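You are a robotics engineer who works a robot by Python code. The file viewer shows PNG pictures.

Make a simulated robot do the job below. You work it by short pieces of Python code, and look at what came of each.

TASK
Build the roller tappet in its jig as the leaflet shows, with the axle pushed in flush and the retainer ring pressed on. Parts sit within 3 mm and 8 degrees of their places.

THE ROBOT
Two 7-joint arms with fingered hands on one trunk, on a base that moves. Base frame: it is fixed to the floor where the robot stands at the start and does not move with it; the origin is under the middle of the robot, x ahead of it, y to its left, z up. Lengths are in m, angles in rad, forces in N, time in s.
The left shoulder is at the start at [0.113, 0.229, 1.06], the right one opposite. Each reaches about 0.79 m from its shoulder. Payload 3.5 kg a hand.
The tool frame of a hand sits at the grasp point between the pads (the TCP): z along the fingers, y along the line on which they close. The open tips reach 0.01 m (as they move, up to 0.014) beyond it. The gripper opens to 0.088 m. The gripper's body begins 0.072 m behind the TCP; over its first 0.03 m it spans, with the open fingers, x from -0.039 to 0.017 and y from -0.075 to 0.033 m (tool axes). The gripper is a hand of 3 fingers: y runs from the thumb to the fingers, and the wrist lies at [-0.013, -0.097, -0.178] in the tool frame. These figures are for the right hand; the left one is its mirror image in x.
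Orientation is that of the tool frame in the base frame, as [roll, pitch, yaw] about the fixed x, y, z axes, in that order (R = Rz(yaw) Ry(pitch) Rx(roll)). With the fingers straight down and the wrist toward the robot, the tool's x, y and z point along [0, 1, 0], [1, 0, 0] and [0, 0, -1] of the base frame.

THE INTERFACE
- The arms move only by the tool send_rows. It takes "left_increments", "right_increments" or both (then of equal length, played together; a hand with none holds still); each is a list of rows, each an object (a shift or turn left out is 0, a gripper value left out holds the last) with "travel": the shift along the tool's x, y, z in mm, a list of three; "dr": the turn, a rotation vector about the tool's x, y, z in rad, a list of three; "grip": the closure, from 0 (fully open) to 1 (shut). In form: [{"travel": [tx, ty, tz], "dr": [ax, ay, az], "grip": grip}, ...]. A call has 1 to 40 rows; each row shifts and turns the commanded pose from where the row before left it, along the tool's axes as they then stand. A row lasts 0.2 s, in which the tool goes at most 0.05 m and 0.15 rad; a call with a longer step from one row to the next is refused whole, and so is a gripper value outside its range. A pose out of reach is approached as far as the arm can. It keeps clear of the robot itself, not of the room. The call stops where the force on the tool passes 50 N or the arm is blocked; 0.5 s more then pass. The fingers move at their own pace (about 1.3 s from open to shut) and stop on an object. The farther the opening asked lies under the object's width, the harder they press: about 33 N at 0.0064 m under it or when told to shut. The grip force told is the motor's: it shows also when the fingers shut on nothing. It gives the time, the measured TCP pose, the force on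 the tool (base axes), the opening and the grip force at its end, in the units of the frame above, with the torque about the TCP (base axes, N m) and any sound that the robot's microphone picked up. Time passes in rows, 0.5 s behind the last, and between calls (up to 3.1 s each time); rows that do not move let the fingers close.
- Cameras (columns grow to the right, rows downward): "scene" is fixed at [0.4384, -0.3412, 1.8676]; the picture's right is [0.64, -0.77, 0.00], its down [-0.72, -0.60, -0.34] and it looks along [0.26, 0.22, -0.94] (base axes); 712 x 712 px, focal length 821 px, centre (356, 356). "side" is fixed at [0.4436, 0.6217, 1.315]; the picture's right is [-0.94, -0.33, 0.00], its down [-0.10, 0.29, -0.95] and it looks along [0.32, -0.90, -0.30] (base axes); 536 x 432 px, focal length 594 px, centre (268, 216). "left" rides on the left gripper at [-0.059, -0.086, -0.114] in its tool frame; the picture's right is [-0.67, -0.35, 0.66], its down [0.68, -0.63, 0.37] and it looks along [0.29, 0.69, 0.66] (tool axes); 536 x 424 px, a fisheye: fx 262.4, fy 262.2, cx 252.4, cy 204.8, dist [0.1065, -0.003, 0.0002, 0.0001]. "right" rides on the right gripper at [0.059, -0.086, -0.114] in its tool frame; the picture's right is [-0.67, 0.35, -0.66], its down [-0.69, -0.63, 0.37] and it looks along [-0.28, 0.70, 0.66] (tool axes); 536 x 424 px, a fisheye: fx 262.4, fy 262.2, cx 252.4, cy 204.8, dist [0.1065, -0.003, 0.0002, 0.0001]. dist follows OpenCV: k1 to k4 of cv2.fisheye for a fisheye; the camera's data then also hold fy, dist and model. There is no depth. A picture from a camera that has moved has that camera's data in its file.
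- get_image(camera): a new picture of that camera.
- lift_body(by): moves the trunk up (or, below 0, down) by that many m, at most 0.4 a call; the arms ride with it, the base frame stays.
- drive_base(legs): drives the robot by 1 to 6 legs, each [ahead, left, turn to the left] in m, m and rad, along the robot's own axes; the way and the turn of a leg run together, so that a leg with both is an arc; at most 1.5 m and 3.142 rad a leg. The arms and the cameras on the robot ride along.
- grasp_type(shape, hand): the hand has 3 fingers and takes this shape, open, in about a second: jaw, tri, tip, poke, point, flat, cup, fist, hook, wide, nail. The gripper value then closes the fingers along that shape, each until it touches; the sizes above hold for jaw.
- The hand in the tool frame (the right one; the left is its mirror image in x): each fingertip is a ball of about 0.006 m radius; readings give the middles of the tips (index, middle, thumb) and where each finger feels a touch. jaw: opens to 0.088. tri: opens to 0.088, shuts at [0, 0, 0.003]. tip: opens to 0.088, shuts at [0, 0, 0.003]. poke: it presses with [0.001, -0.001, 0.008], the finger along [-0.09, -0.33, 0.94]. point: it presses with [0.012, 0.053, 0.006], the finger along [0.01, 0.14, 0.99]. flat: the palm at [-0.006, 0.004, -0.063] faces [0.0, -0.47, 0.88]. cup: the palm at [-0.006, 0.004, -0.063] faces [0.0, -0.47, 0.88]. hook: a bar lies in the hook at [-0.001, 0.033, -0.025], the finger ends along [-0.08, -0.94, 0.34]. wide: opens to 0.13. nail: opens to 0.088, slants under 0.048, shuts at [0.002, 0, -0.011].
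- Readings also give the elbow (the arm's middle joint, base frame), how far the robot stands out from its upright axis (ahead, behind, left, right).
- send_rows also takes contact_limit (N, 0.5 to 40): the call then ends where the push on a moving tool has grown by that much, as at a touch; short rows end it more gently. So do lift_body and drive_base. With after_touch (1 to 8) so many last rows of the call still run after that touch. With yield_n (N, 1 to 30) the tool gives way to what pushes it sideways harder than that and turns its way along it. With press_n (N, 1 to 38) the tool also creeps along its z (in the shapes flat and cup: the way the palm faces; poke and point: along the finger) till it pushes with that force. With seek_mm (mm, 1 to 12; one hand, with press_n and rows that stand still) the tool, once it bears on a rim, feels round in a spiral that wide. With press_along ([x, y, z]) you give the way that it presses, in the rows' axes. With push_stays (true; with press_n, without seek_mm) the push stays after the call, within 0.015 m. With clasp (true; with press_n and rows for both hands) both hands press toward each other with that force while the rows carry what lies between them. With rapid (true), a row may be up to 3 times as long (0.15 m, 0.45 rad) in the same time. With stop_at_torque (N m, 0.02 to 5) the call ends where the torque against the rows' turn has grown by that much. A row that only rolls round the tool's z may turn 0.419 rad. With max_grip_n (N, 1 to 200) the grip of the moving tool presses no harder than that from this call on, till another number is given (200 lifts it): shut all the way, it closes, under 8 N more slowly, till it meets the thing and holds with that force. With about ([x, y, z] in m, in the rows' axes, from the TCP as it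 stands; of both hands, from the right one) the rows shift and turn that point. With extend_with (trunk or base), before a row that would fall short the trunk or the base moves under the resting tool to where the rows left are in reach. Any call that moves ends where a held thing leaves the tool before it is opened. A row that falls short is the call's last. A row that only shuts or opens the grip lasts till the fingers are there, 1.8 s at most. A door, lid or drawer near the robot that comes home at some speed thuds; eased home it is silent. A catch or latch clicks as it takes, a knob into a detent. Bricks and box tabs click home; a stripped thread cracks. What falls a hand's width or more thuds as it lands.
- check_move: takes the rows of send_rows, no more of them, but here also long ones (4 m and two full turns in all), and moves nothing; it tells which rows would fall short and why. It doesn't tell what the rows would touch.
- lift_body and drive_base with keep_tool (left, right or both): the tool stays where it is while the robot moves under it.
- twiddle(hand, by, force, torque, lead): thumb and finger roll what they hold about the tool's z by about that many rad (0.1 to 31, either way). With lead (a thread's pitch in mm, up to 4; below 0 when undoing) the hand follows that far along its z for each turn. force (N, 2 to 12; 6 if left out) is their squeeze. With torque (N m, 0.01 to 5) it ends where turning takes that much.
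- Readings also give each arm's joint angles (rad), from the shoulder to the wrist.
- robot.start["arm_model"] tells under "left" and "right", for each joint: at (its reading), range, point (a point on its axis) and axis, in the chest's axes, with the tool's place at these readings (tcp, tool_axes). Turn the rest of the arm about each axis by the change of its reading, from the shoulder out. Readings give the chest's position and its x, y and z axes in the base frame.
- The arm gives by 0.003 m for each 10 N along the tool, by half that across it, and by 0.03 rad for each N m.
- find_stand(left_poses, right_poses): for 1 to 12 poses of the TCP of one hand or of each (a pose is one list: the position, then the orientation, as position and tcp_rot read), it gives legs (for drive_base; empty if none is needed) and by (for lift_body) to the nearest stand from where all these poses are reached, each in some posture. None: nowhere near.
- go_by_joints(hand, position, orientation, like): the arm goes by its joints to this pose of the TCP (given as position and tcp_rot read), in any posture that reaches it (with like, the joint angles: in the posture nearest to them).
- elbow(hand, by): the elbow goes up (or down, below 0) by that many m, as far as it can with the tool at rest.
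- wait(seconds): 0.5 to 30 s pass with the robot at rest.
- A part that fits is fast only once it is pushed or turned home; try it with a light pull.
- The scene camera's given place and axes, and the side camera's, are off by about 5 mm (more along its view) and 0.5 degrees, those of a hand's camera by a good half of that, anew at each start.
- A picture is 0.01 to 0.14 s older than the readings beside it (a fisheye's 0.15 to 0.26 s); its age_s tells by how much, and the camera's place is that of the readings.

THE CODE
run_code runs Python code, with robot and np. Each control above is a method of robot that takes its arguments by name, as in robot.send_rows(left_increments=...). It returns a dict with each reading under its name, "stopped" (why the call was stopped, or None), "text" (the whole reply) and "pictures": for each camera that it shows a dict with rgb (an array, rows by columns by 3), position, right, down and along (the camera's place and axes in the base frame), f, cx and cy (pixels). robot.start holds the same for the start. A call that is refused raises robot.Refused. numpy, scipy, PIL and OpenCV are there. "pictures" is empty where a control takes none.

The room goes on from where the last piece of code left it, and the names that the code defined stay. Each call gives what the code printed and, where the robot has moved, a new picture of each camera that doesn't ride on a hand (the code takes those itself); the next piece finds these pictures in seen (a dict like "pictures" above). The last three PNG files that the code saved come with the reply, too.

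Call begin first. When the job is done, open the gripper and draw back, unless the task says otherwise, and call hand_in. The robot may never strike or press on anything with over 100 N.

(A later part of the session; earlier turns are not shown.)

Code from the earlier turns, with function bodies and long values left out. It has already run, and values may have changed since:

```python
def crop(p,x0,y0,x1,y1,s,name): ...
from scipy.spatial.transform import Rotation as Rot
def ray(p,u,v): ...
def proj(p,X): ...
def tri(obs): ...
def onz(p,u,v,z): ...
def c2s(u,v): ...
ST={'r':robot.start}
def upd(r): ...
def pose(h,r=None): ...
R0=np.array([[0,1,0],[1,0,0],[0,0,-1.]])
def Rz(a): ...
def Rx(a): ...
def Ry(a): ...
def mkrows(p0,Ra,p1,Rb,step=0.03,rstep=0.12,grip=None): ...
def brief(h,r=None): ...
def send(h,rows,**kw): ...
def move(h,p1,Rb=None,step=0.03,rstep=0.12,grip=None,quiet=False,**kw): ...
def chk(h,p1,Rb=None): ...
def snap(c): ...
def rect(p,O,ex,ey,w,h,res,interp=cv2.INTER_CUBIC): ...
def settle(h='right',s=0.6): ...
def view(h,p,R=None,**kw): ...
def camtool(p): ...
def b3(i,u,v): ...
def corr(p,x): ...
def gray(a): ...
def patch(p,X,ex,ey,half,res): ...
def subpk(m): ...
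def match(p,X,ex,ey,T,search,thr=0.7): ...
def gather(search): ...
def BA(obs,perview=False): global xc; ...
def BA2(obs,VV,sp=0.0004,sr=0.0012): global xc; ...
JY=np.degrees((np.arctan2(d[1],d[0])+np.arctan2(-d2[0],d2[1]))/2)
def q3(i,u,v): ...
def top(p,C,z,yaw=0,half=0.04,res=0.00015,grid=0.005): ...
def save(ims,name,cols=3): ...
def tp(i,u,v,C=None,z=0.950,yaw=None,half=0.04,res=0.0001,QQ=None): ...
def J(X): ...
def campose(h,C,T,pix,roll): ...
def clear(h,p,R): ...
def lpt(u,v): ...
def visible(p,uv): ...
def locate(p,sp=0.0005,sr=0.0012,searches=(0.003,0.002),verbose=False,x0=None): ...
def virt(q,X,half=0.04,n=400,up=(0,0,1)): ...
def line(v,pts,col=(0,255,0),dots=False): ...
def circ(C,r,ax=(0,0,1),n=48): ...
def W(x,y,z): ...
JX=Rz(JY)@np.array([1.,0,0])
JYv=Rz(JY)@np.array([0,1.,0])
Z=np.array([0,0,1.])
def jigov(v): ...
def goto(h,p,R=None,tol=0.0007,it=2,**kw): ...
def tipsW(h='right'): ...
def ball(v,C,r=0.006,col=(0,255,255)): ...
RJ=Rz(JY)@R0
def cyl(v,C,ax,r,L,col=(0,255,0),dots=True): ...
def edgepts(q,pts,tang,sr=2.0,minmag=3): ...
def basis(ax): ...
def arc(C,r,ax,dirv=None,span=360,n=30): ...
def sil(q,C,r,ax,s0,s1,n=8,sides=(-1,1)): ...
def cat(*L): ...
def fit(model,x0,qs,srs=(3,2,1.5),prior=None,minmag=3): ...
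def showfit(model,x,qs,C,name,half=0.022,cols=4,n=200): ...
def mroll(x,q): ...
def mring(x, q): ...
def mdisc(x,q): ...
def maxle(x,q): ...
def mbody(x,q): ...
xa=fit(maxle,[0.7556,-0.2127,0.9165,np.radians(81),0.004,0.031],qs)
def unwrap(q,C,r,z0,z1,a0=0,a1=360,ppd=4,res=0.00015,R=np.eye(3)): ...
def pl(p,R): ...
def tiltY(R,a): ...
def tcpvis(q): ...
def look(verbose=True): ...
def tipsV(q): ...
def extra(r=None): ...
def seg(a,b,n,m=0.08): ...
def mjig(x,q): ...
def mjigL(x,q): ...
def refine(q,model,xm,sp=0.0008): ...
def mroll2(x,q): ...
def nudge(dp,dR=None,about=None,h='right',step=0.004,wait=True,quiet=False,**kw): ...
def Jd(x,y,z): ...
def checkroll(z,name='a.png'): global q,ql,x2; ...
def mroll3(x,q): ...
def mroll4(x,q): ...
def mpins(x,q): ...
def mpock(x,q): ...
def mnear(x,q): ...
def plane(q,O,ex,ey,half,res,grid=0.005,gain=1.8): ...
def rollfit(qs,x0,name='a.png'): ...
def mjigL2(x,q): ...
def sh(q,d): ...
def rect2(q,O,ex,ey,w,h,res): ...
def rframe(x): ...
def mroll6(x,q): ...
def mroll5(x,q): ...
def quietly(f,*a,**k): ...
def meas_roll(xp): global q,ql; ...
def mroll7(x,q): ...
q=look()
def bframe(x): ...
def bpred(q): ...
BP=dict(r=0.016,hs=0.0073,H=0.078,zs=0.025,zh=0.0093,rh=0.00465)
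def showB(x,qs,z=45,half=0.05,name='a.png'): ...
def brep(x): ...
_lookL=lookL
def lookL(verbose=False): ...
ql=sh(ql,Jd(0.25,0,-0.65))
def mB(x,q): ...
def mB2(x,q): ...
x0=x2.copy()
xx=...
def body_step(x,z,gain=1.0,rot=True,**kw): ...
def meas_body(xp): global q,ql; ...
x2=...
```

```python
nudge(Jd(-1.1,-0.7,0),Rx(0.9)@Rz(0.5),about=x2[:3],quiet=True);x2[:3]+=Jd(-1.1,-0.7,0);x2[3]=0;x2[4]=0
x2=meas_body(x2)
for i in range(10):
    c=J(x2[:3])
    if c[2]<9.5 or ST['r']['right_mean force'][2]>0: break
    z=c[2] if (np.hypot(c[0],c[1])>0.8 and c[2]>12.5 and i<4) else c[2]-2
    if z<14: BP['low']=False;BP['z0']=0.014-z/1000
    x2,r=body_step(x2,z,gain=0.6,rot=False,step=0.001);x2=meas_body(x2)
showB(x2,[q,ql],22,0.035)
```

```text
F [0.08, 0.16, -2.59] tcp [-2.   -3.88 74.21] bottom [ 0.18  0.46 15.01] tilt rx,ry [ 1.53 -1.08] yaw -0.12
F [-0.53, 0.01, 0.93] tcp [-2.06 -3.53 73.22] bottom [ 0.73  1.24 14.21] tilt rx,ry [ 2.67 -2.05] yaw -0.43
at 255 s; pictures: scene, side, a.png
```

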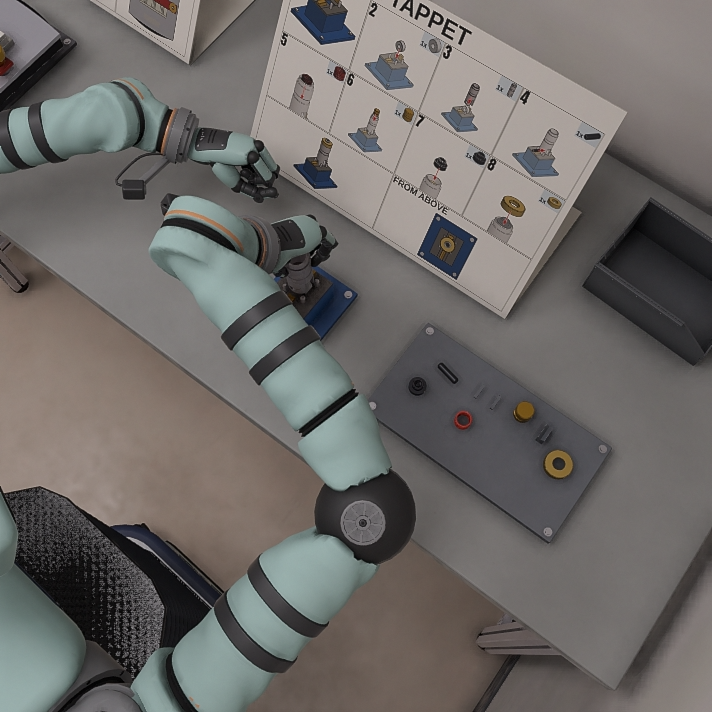

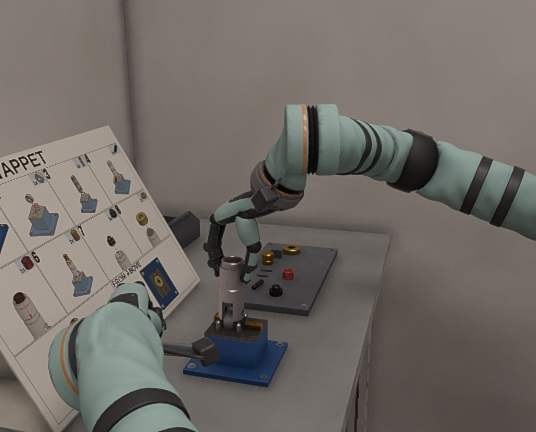

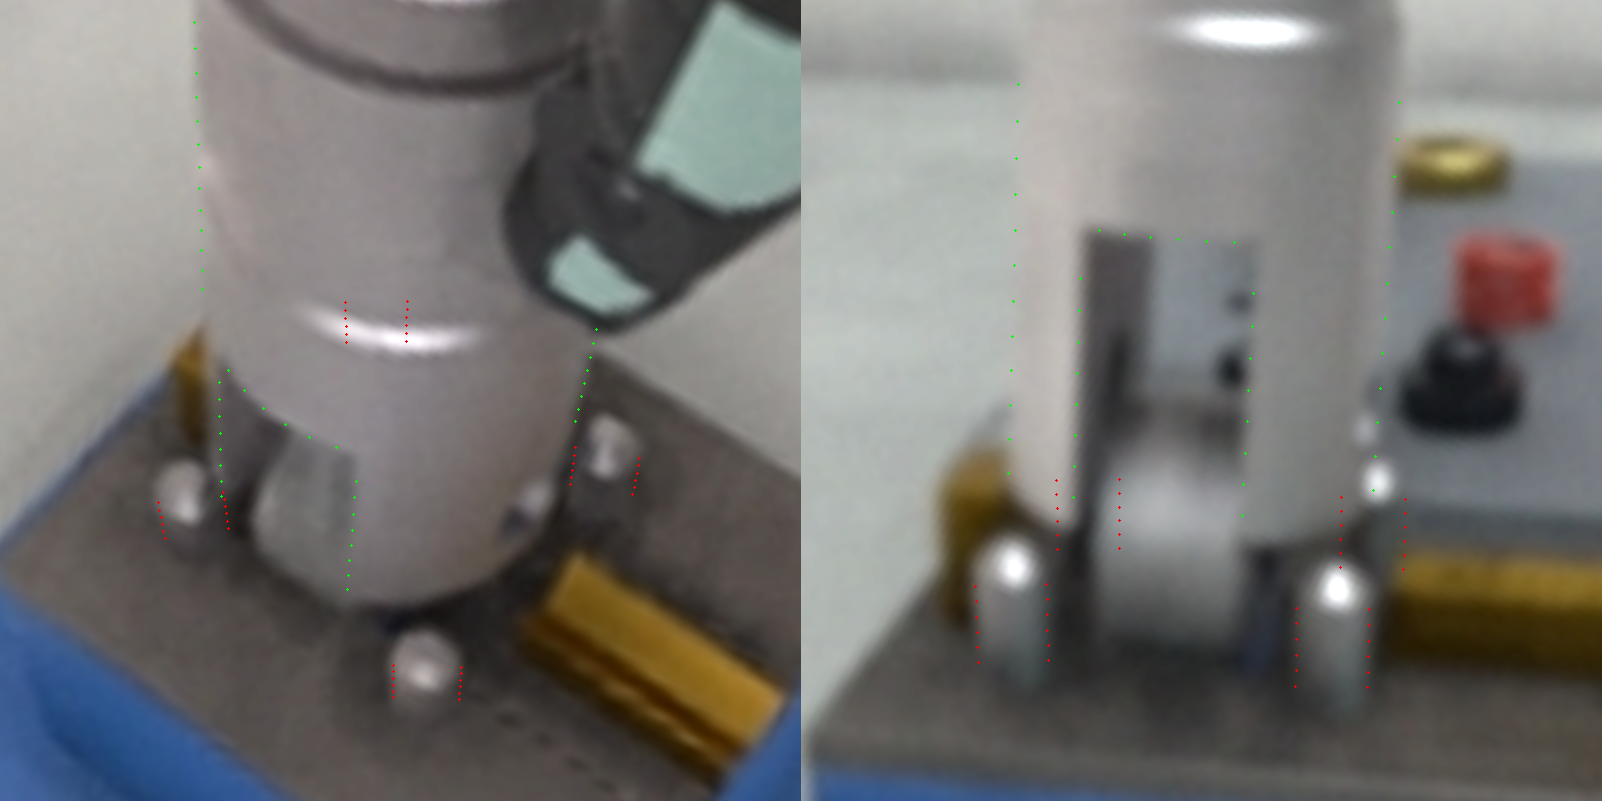

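```python
extra()
BP['low']=True;BP['z0']=0.002
def meas_body(xp,pr=0.02):
    global q,ql
    q=look(False);ql=lookL()
    x=quietly(fit,mB,xp,[q,ql],(2.5,1.5,1.2),prior=[.002,.002,.002,pr,pr,.006]);print('F',ST['r'].get('right_mean force'),'tcp',J(q['vp']).round(2),end=' ');brep(x);return x
nudge(Jd(0,0,4.5),step=0.0015,quiet=True);x2[2]+=0.0035
x2=meas_body(x2)
x2,r=body_step(x2,17.5,gain=0.9,step=0.001);x2=meas_body(x2)
showB(x2,[q,ql],28,0.035)
```

```text
right_mean force: [-0.53, 0.01, 0.93]
   right_fingertips: [[0.0067, 0.0176, 0.0026], [-0.0066, 0.0161, 0.0033], [0.0, -0.0192, 0.0018]]
   right_touch: [[0.0067, 0.0144, 0.0024], [-0.0055, 0.0138, 0.0025], [0.0008, -0.0159, 0.0015]]
F [0.03, 0.21, -3.06] tcp [-2.31 -3.64 76.48] bottom [ 0.13  0.47 16.46] tilt rx,ry [ 2.29 -1.1 ] yaw -0.18
F [0.0, 0.24, -2.03] tcp [-1.06 -1.38 78.63] bottom [ 0.25  0.86 19.1 ] tilt rx,ry [-0.55 -0.68] yaw 0.02
at 258 s; pictures: scene, side, a.png
```

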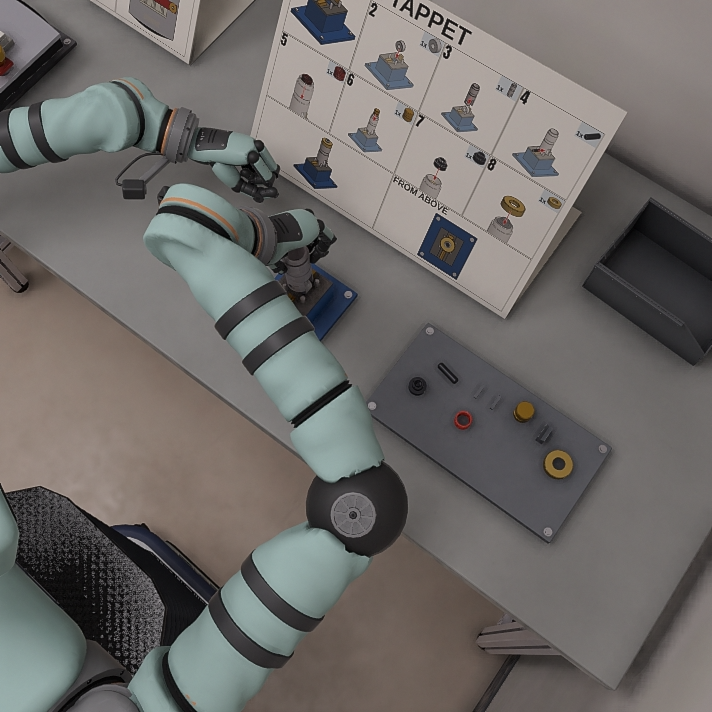

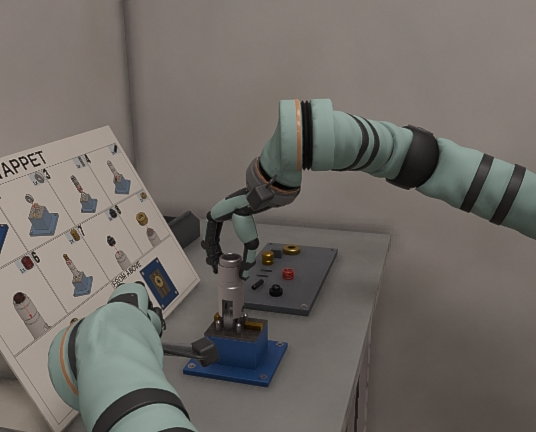

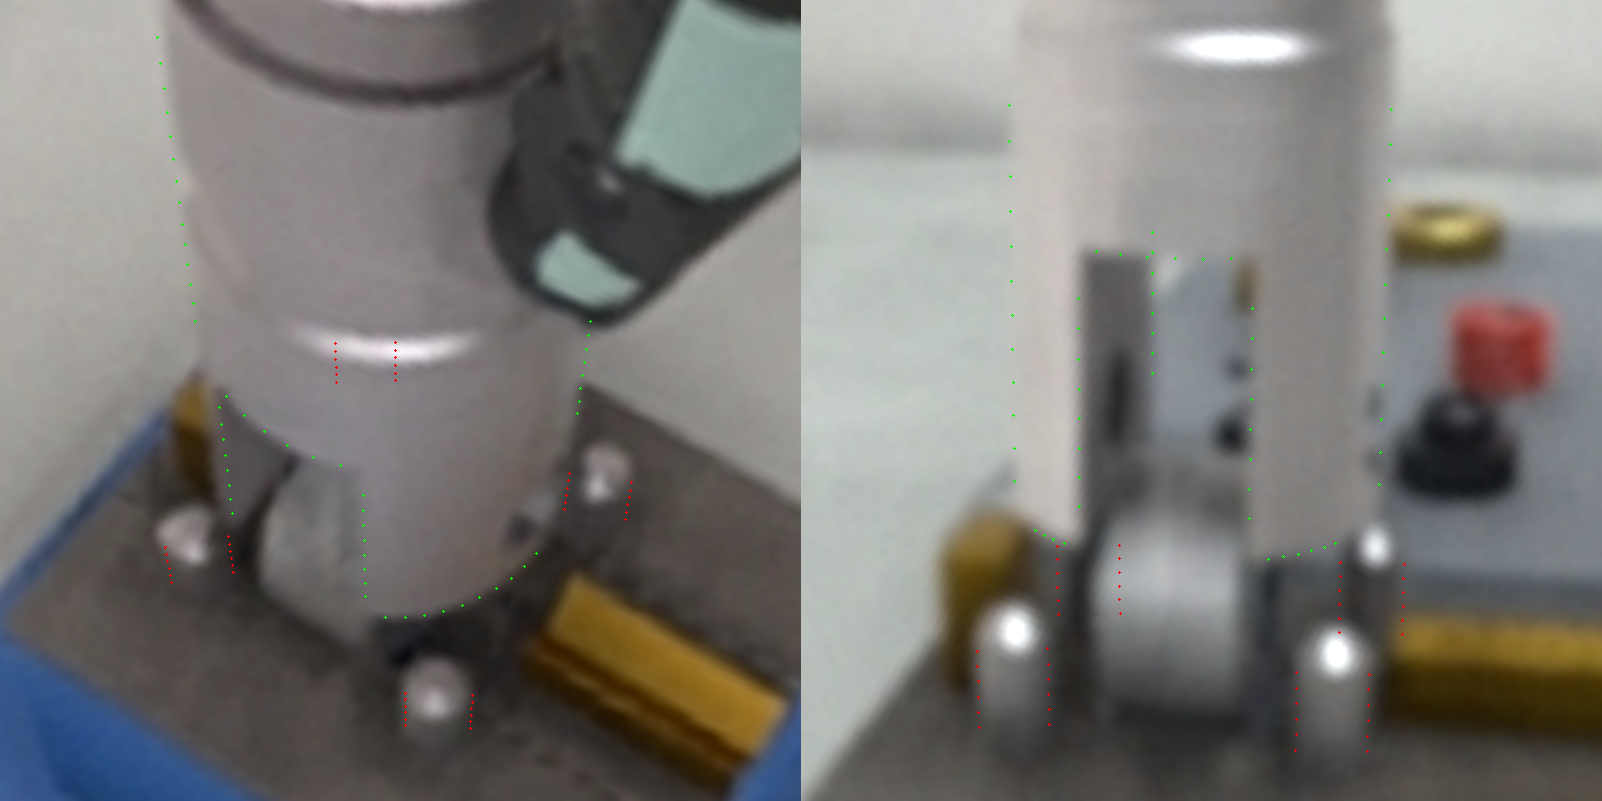

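```python
def body_step2(x,dz,tx=-0.4,ty=0,gain=0.5):
    c=J(x[:3]);dp=Jd((tx-c[0])*gain,(ty-c[1])*gain,dz)
    r=nudge(dp,quiet=True,step=0.001);xn=x.copy();xn[:3]+=dp;return xn
for i in range(14):
    c=J(x2[:3])
    if c[2]<9.0 or ST['r']['right_mean force'][2]>-0.5: break
    dz=0 if ((abs(c[0]+0.4)>0.65 or abs(c[1])>0.9) and 14.3<c[2]<16.2) else -1.2
    if c[2]+dz<14: BP['low']=False;BP['z0']=0.014-(c[2]+dz)/1000
    x2=body_step2(x2,dz);x2=meas_body(x2,0.006)
showB(x2,[q,ql],22,0.035)
```

```text
F [-0.12, -0.04, -2.62] tcp [-1.12 -1.34 77.51] bottom [-0.59 -0.99 17.41] tilt rx,ry [-1.98 -0.08] yaw 1.8
F [-0.05, 0.4, -2.53] tcp [-1.49 -1.23 75.91] bottom [-0.6  -0.34 16.07] tilt rx,ry [-2.   -0.01] yaw -0.92
F [0.13, -0.07, -2.54] tcp [-1.08 -1.63 75.16] bottom [-0.68 -1.09 15.14] tilt rx,ry [-2.22  0.63] yaw -1.07
F [-0.11, -0.23, -2.54] tcp [-0.86 -0.69 74.36] bottom [ 0.06  0.72 14.85] tilt rx,ry [-0.95 -0.45] yaw 1.08
F [-0.27, 0.16, -2.99] tcp [-0.68 -0.91 73.68] bottom [ 0.01  0.24 13.8 ] tilt rx,ry [-1.25  0.25] yaw -1.48
F [-0.05, 0.1, -2.99] tcp [-1.02 -0.99 72.51] bottom [-0.21  0.4  12.66] tilt rx,ry [-1.   -0.02] yaw -1.51
F [0.24, 0.3, -2.75] tcp [-1.59 -1.55 70.68] bottom [-0.65 -0.29 10.76] tilt rx,ry [-1.12 -0.2 ] yaw -1.47
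F [-0.09, 0.11, -2.41] tcp [-2.04 -1.09 69.64] bottom [-1.12  0.28  9.97] tilt rx,ry [-0.39 -0.33] yaw 1.29
F [0.0, 0.22, -2.65] tcp [-1.31 -1.3  68.99] bottom [-0.75 -0.3   9.14] tilt rx,ry [-0.99 -0.02] yaw -0.33
F [0.19, -0.4, -2.67] tcp [-1.91 -0.97 67.45] bottom [-0.99  0.2   7.81] tilt rx,ry [-1.28 -0.07] yaw -1.09
at 271 s; pictures: scene, side, a.png
```

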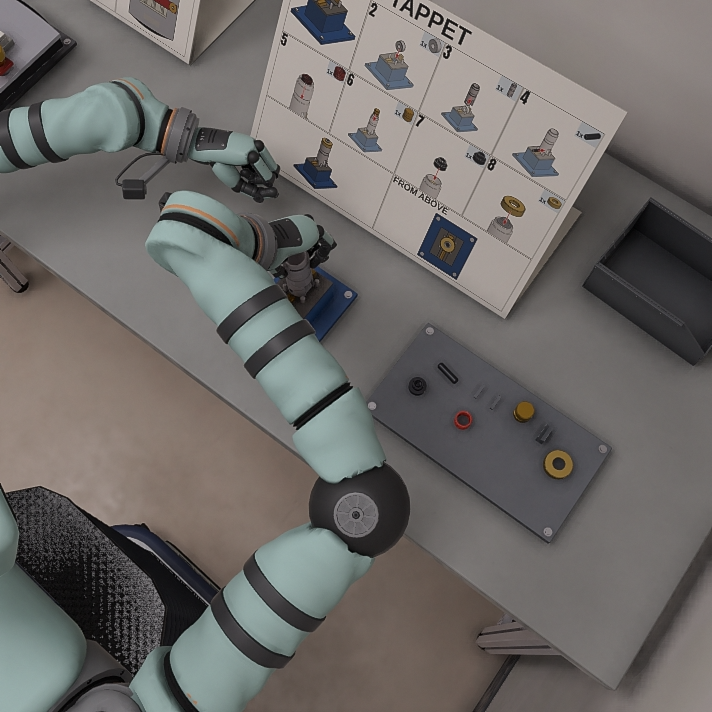

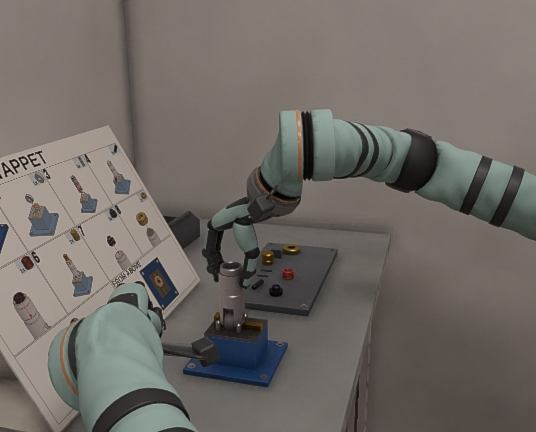

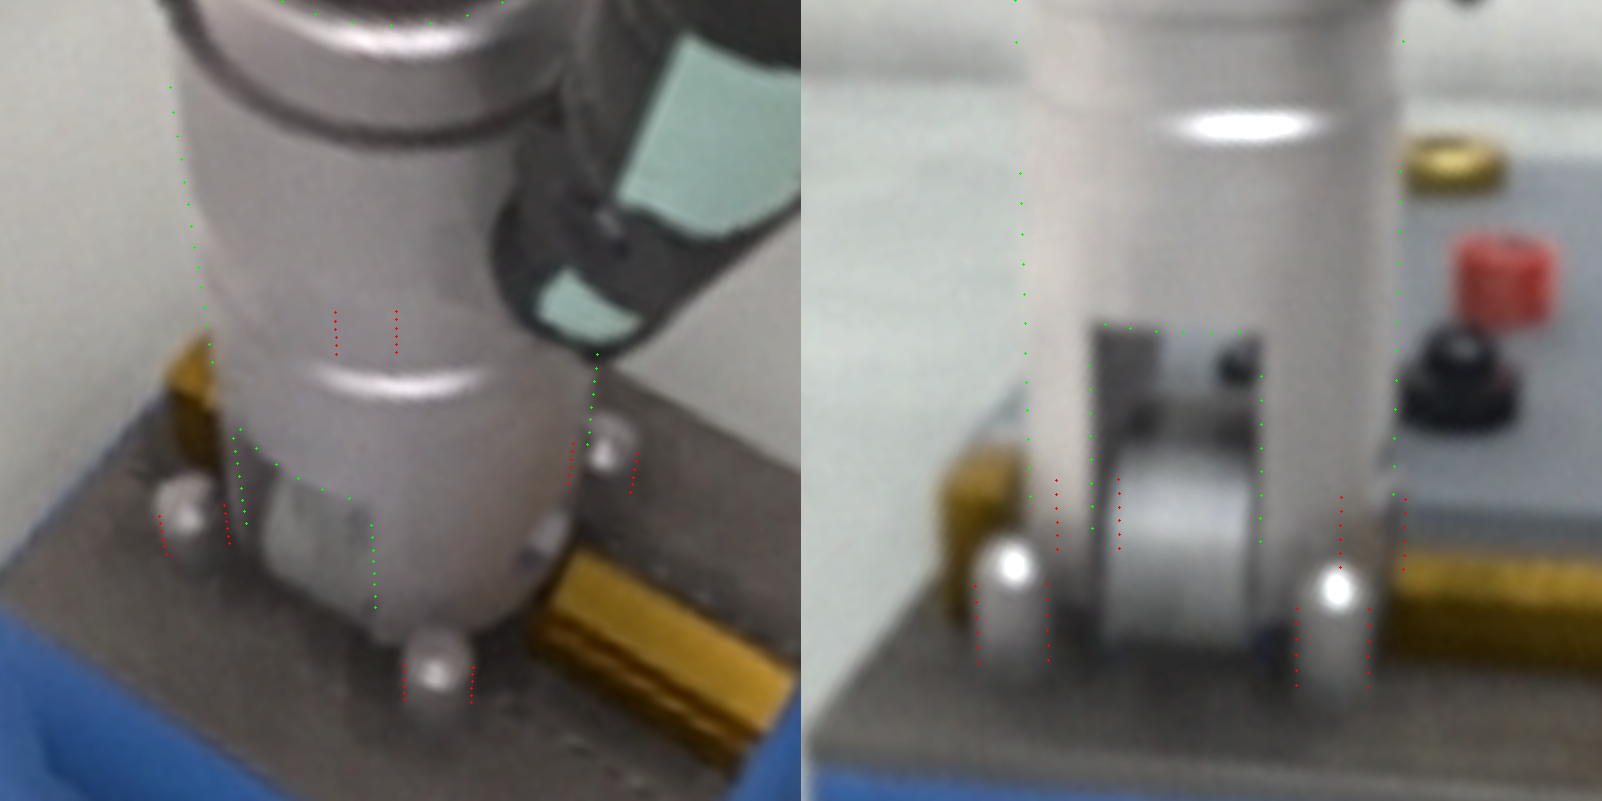

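```python
x2=body_step2(x2,0,tx=0,gain=0.7);x2=meas_body(x2,0.006)
for i in range(14):
    c=J(x2[:3])
    if ST['r']['right_mean force'][2]>-0.8: break
    dz=-1.2 if c[2]>1.5 else -0.7
    BP['z0']=0.014-(c[2]+dz)/1000
    x2=body_step2(x2,dz,tx=0,gain=0.4);x2=meas_body(x2,0.006)
showB(x2,[q,ql],20,0.035)
```

```text
F [-0.06, 0.05, -2.16] tcp [-0.47 -1.44 67.94] bottom [ 0.2  -0.13  8.3 ] tilt rx,ry [-1.14  0.1 ] yaw -1.29
F [-0.53, -0.07, -2.72] tcp [-0.45 -1.74 67.42] bottom [ 0.27 -0.18  7.81] tilt rx,ry [-0.96  0.26] yaw -1.22
F [0.18, 0.12, -2.42] tcp [-0.99 -1.12 65.77] bottom [-0.05  0.36  6.07] tilt rx,ry [-0.97  0.03] yaw -1.47
F [-0.2, -0.29, -2.23] tcp [-0.75 -1.6  65.  ] bottom [ 0.09 -0.09  5.24] tilt rx,ry [-0.93  0.11] yaw -1.37
F [0.08, 0.42, -2.32] tcp [-0.92 -1.36 63.16] bottom [-0.5   0.18  3.46] tilt rx,ry [-0.89  0.5 ] yaw -1.98
F [0.33, -0.13, -2.47] tcp [-1.55 -1.31 61.95] bottom [-1.   -0.13  2.07] tilt rx,ry [-1.01  0.28] yaw -1.14
F [0.01, -0.42, -2.59] tcp [-0.42 -0.85 61.45] bottom [-0.34  0.39  1.68] tilt rx,ry [-0.96  0.75] yaw -1.03
F [0.33, 0.05, 0.29] tcp [-0.33 -1.71 60.93] bottom [-0.19  0.27  1.3 ] tilt rx,ry [-0.12  0.92] yaw -0.1
at 280 s; pictures: scene, side, a.png
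```

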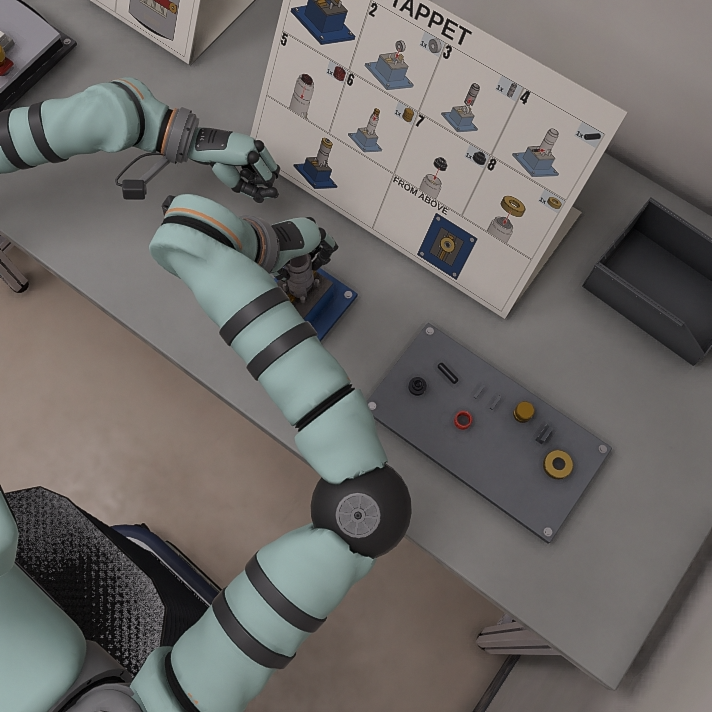

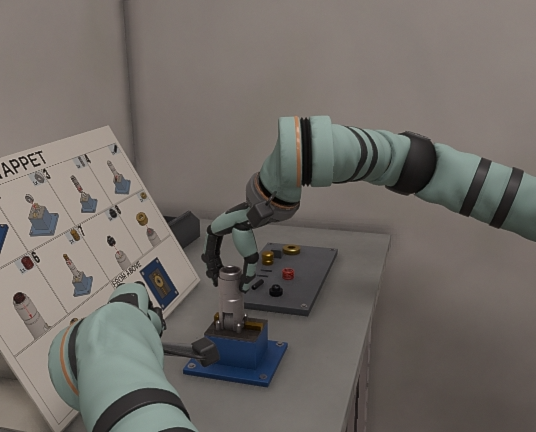

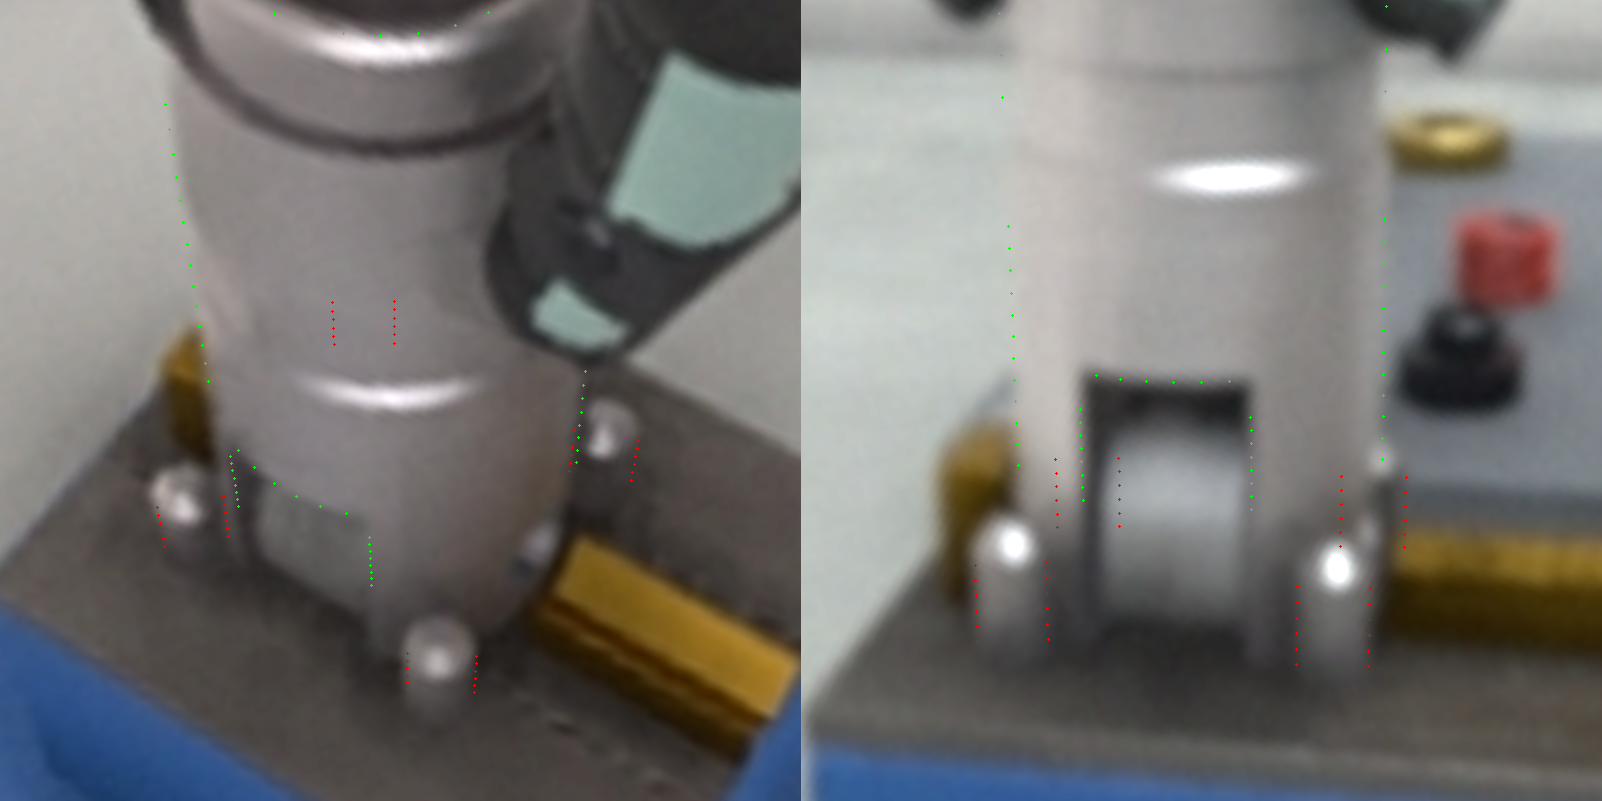

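```python
send('right',[{'grip':0.58}]);settle();send('right',[{'grip':0.45}]);settle();brief('right');extra()
nudge([0,0,0.05],step=0.008,contact_limit=4)
move('right',W(-40,-70,120),RJ,quiet=True)
upd(robot.grasp_type(shape='fist',hand='right'))
for hd,el,ds,pix,roll in[(JY,15,0.13,(110,100),0),(JY,25,0.13,(110,100),0),(JY,20,0.12,(110,130),-20),(JY,20,0.12,(110,130),20)]:
    T=W(-16,0,10);d=Rz(hd)@Ry(el)@[1,0,0]
    p,R=campose('right',T-d*ds,T,pix,roll)
    print(el,roll,J(p).round(0),clear('right',p,R),chk('right',p,R)[:150].replace('\n',' '))
ql=lookL();save([virt(ql,W(0,0,35),0.05)['rgb']],'a.png')
```

```text
right t 283.6 pos [ 0.7135 -0.0117  1.0096] rot [3.122, -0.002, 1.235] F [-0.3, -0.1, -0.1] M [-0.02, 0.04, -0.03] w 0.0473 gf 0.1 stop None
   right_mean force: [-0.08, 0.1, 0.19]
   right_fingertips: [[0.0072, 0.0291, 0.0031], [-0.0074, 0.03, 0.0029], [-0.0002, -0.0312, 0.0016]]
right t 286.6 pos [ 0.7155 -0.012   1.06  ] rot [3.122, -0.002, 1.235] F [-0.1, 0.1, -0.4] M [0.05, 0.03, 0.02] w 0.0473 gf 0.0 stop None
   meanF [0.19, 0.06, -0.2]
15 0 [-44. -93. -31.] {'zmin': np.float64(0.88), 'leaf': np.float64(0.12), 'wrist': array([ 0.507, -0.082,  1.026])} every row is in reach right fingertips at the last pose, as now bent (base frame): [[0.653, -0.102, 0.956], [0.648, -0.113, 0.951], [0.69, -0.1, 0.946
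25 0 [-50. -93. -25.] {'zmin': np.float64(0.894), 'leaf': np.float64(0.12), 'wrist': array([ 0.521, -0.081,  1.059])} every row is in reach right fingertips at the last pose, as now bent (base frame): [[0.653, -0.102, 0.965], [0.647, -0.113, 0.961], [0.688, -0.1, 0.94
20 -20 [-14. -95.  11.] {'zmin': np.float64(0.92), 'leaf': np.float64(0.115), 'wrist': array([ 0.529, -0.077,  1.054])} every row is in reach right fingertips at the last pose, as now bent (base frame): [[0.68, -0.094, 0.994], [0.677, -0.107, 0.993], [0.717, -0.089, 0.9
20 20 [-35. -74. -47.] {'zmin': np.float64(0.867), 'leaf': np.float64(0.103), 'wrist': array([ 0.515, -0.083,  1.015])} every row is in reach right fingertips at the last pose, as now bent (base frame): [[0.66, -0.092, 0.94], [0.655, -0.1, 0.932], [0.698, -0.089, 0.93]]
at 290 s; pictures: scene, side, a.png
```

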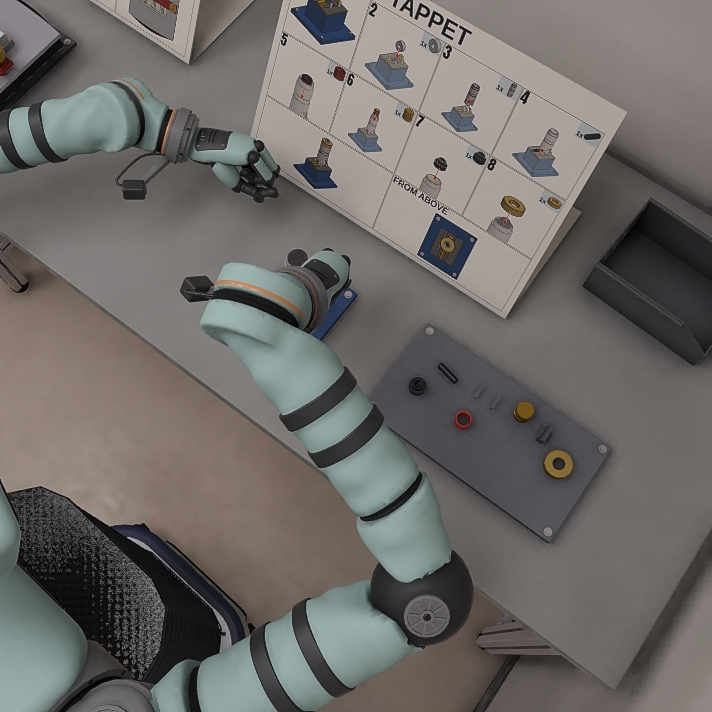

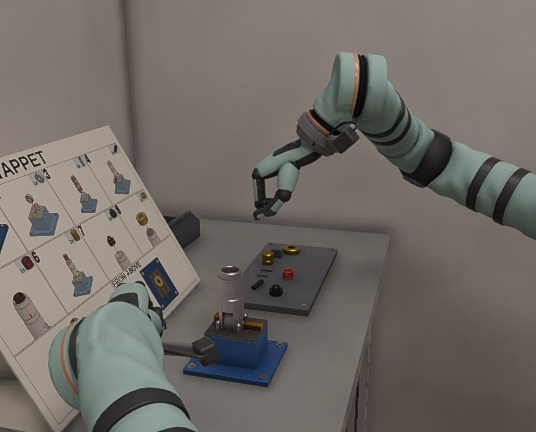

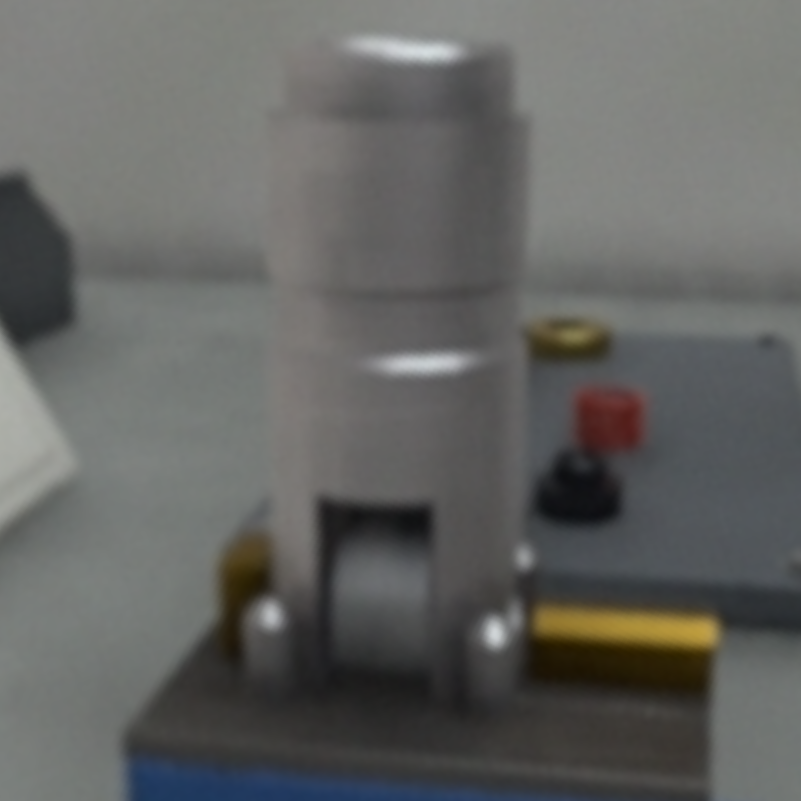

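```python
T=W(-16,0,10);d=Rz(JY)@Ry(18)@[1,0,0]
pI,RI=campose('right',T-d*0.12,T,(110,130),-22);print(J(pI),clear('right',pI,RI))
move('right',W(-30,-105,110),RJ,quiet=True)
move('right',pI+[0,0,0.07],RI)
move('right',pI,RI,contact_limit=5);settle();print(ST['r']['right_elbow'])
q=look()
v=virt(q,W(-16,0,12),0.03);v['rgb']=np.clip(v['rgb']*1.6,0,255).astype(np.uint8)
line(v,mpins([0,0,0.01375,0.003],q)[0],(255,0,0),True)
line(v,circ(W(-15.6,0,9.8),0.00465,JX,24),(0,255,0),True);line(v,[W(-17,0,3.7),W(-39.6,0,3.7)],(0,255,255))
save([v['rgb'],plane(q,W(-15.6,0,10),-JYv,-Z,0.02,0.00005,gain=2)],'a.png')
```

```text
[-13.0944 -95.3769  14.2238] {'zmin': np.float64(0.921), 'leaf': np.float64(0.117), 'wrist': array([ 0.527, -0.076,  1.049])}
right t 292.9 pos [ 0.709  -0.1073  1.0347] rot [2.497, 0.11, 1.378] F [0.5, 0.5, 0.4] M [-0.03, -0.02, 0.0] w 0.0 gf 0.1 stop None
right t 296.1 pos [ 0.7094 -0.1065  0.9643] rot [2.499, 0.111, 1.379] F [-0.1, 0.1, -0.5] M [0.01, -0.01, -0.04] w 0.0 gf 0.0 stop None
[0.5133, -0.3628, 1.0257]
loc right ['L2', 'L4', 'L5', 'L6', 'L9', 'L10', 'L11', 'L13'] rms 0.04 [-0.06  0.1   0.85 -0.49 -0.09 -0.17]
vis tcp [ 0.7099 -0.1073  0.9649] vis-meas mm [-0.46  0.08  0.9 ] rot deg [ 0.   -0.05 -0.05]
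at 297 s; pictures: scene, side, a.png
```

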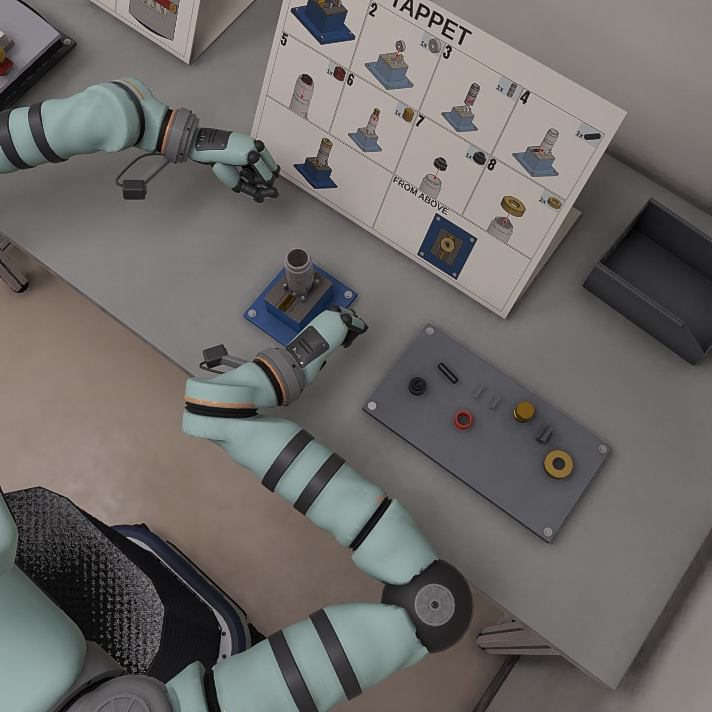

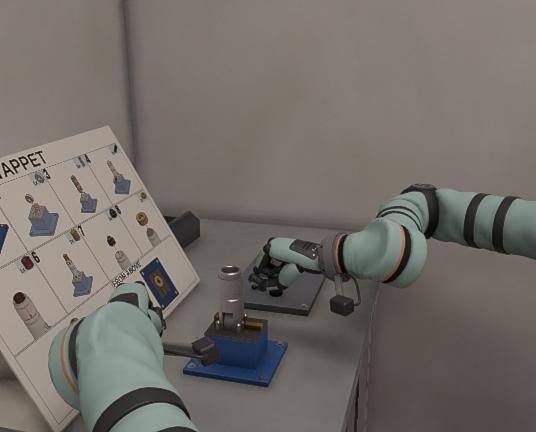

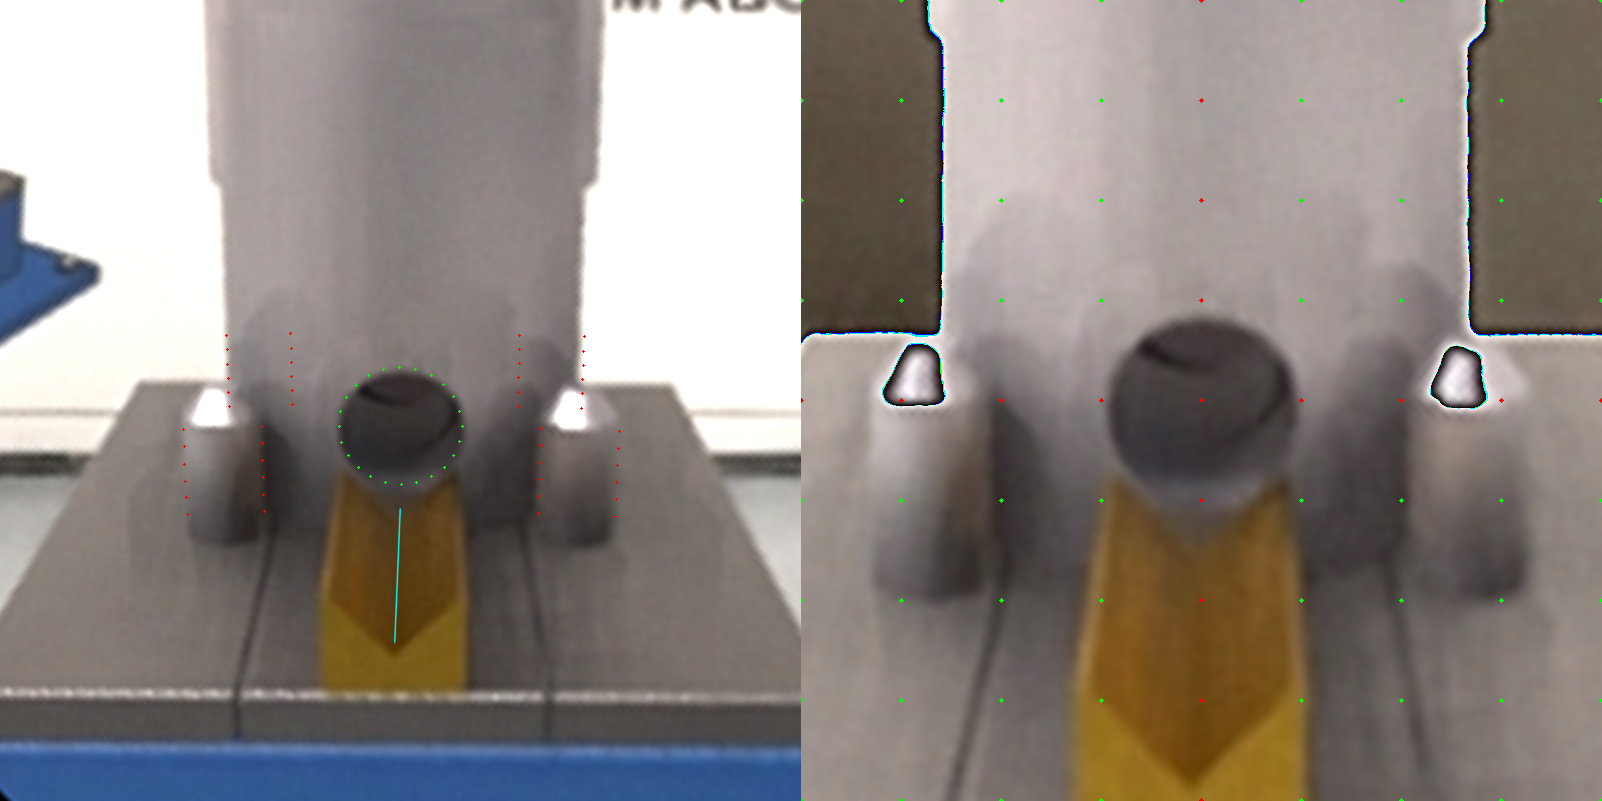

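```python
move('right',pI+[-0.01,-0.01,0.08],RI,quiet=True)
RAp=Rz(JY)@Ry(-18)@Rz(90)@R0
az=np.degrees(xa[3]);RAk=Rz(az-180-JY)@RAp
print(az,Rot.from_matrix(RAk).as_euler('xyz'),RAk[:,2])
AX=Rz(az)@[1,0,0]
move('right',[0.745,-0.21,1.02],RAk,quiet=True)
upd(robot.grasp_type(shape='tip',hand='right'))
send('right',[{'grip':0.77}])
G=xa[:3]+AX*0.001
tipc=np.array([0.0003,0,0.0027])
goto('right',G+[0,0,0.025]-RAk@tipc,RAk,step=0.015)
print(ST['r']['right_fingertips'],ST['r']['right_elbow'])
q=look()
v=virt(q,xa[:3]+[0,0,0.01],0.05);line(v,maxle(xa,q)[0],dots=True)
for t in tipsV(q): ball(v,t)
save([v['rgb']],'a.png')
print(chk('right',W(-35,0,60),RAp)[:100])
```

```text
81.92311146773467 [3.1416 0.3142 1.4298] [-0.0434 -0.306  -0.9511]
right t 306.2 pos [ 0.7576 -0.2107  0.9445] rot [3.14, 0.309, 1.433] F [-0.6, -0.6, -0.5] M [-0.01, 0.03, -0.01] w 0.0211 gf 0.1 stop None
[[0.0011, 0.0161, 0.0027], [-0.0071, -0.0035, -0.0389], [0.0, -0.0154, 0.0017]] [0.5046, -0.3818, 1.0403]
loc right ['L4', 'L6'] rms 0.05 [-0.2  -0.05  0.12 -0.11 -0.47  0.05]
vis tcp [ 0.7567 -0.2099  0.9441] vis-meas mm [-0.94  0.78 -0.43] rot deg [-0.16 -0.02  0.05]
every row is in reach
right fingertips at the last pose, as now bent (base frame): [[0.679, 0.004, 1
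at 306 s; pictures: scene, side, a.png
```

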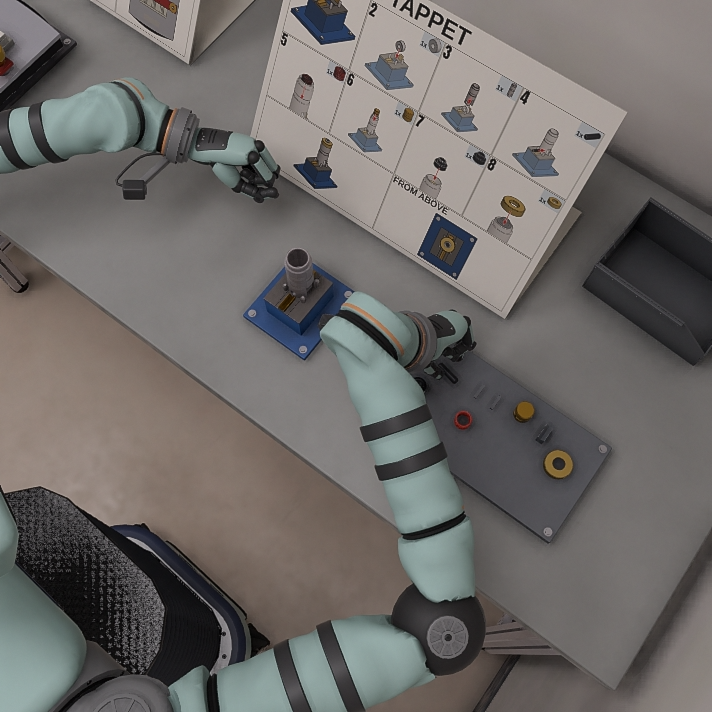

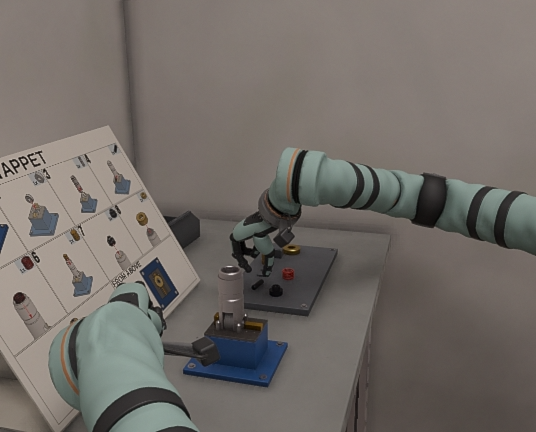

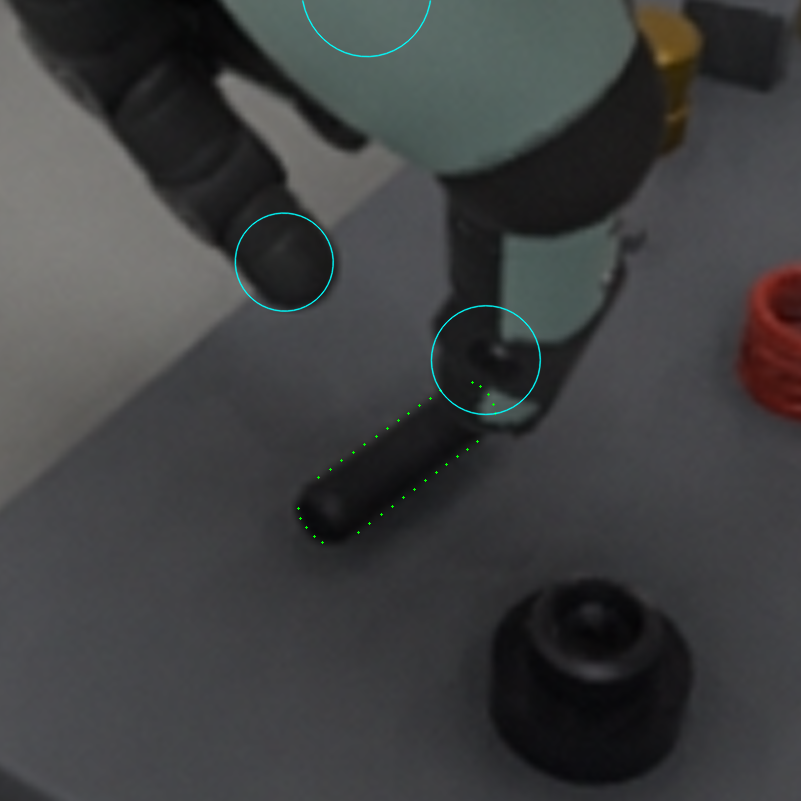

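```python
mid=(tipsV(q)[0]+tipsV(q)[2])/2;e=G-mid;print(e)
nudge([e[0],e[1],-0.016],step=0.004,contact_limit=3)
r=nudge([0,0,-0.009],step=0.001,contact_limit=2.0);extra()
q=look();print((tipsV(q)-xa[:3])*1000)
v=virt(q,xa[:3]+[0,0,0.005],0.03);line(v,maxle(xa,q)[0],dots=True)
for t in tipsV(q): ball(v,t)
v['rgb']=np.clip(v['rgb']*1.6,0,255).astype(np.uint8)
save([v['rgb']],'a.png')
```

```text
[-0.0011 -0.0015 -0.0252]
right t 308.2 pos [ 0.7555 -0.2111  0.9281] rot [3.14, 0.309, 1.433] F [0.5, -0.4, -0.5] M [0.02, 0.02, 0.01] w 0.0211 gf 0.1 stop None
   meanF [0.14, -0.04, -0.07]
STOP stopped in row 7 (right hand): the force on the tool changed by as much as was asked; the commanded pose now lies on the row's line, as far along as the tool got
right t 310.8 pos [ 0.7559 -0.2119  0.9227] rot [3.14, 0.309, 1.433] F [0.2, 0.4, 0.8] M [0.02, -0.02, -0.02] w 0.0212 gf 0.1 stop None
   meanF [0.08, 0.25, 0.08]
   right_mean force: [0.08, 0.25, 0.08]
   right_fingertips: [[0.0011, 0.0161, 0.0027], [-0.0071, -0.0035, -0.0389], [0.0001, -0.0172, 0.002]]
   right_touch: [-, -, [0.0027, -0.0182, 0.0108]]
loc right ['L6'] rms 0.03 [-0.33 -0.19  0.03  0.16 -0.33 -0.38]
vis tcp [ 0.756  -0.2113  0.9226] vis-meas mm [ 0.09  0.62 -0.14] rot deg [-0.09  0.02  0.05]
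[[ 16.2012  -0.6252   3.1066]
 [ -2.6061   6.9068  45.1927]
 [-16.8921   3.1714   4.0347]]
at 311 s; pictures: scene, side, a.png
```

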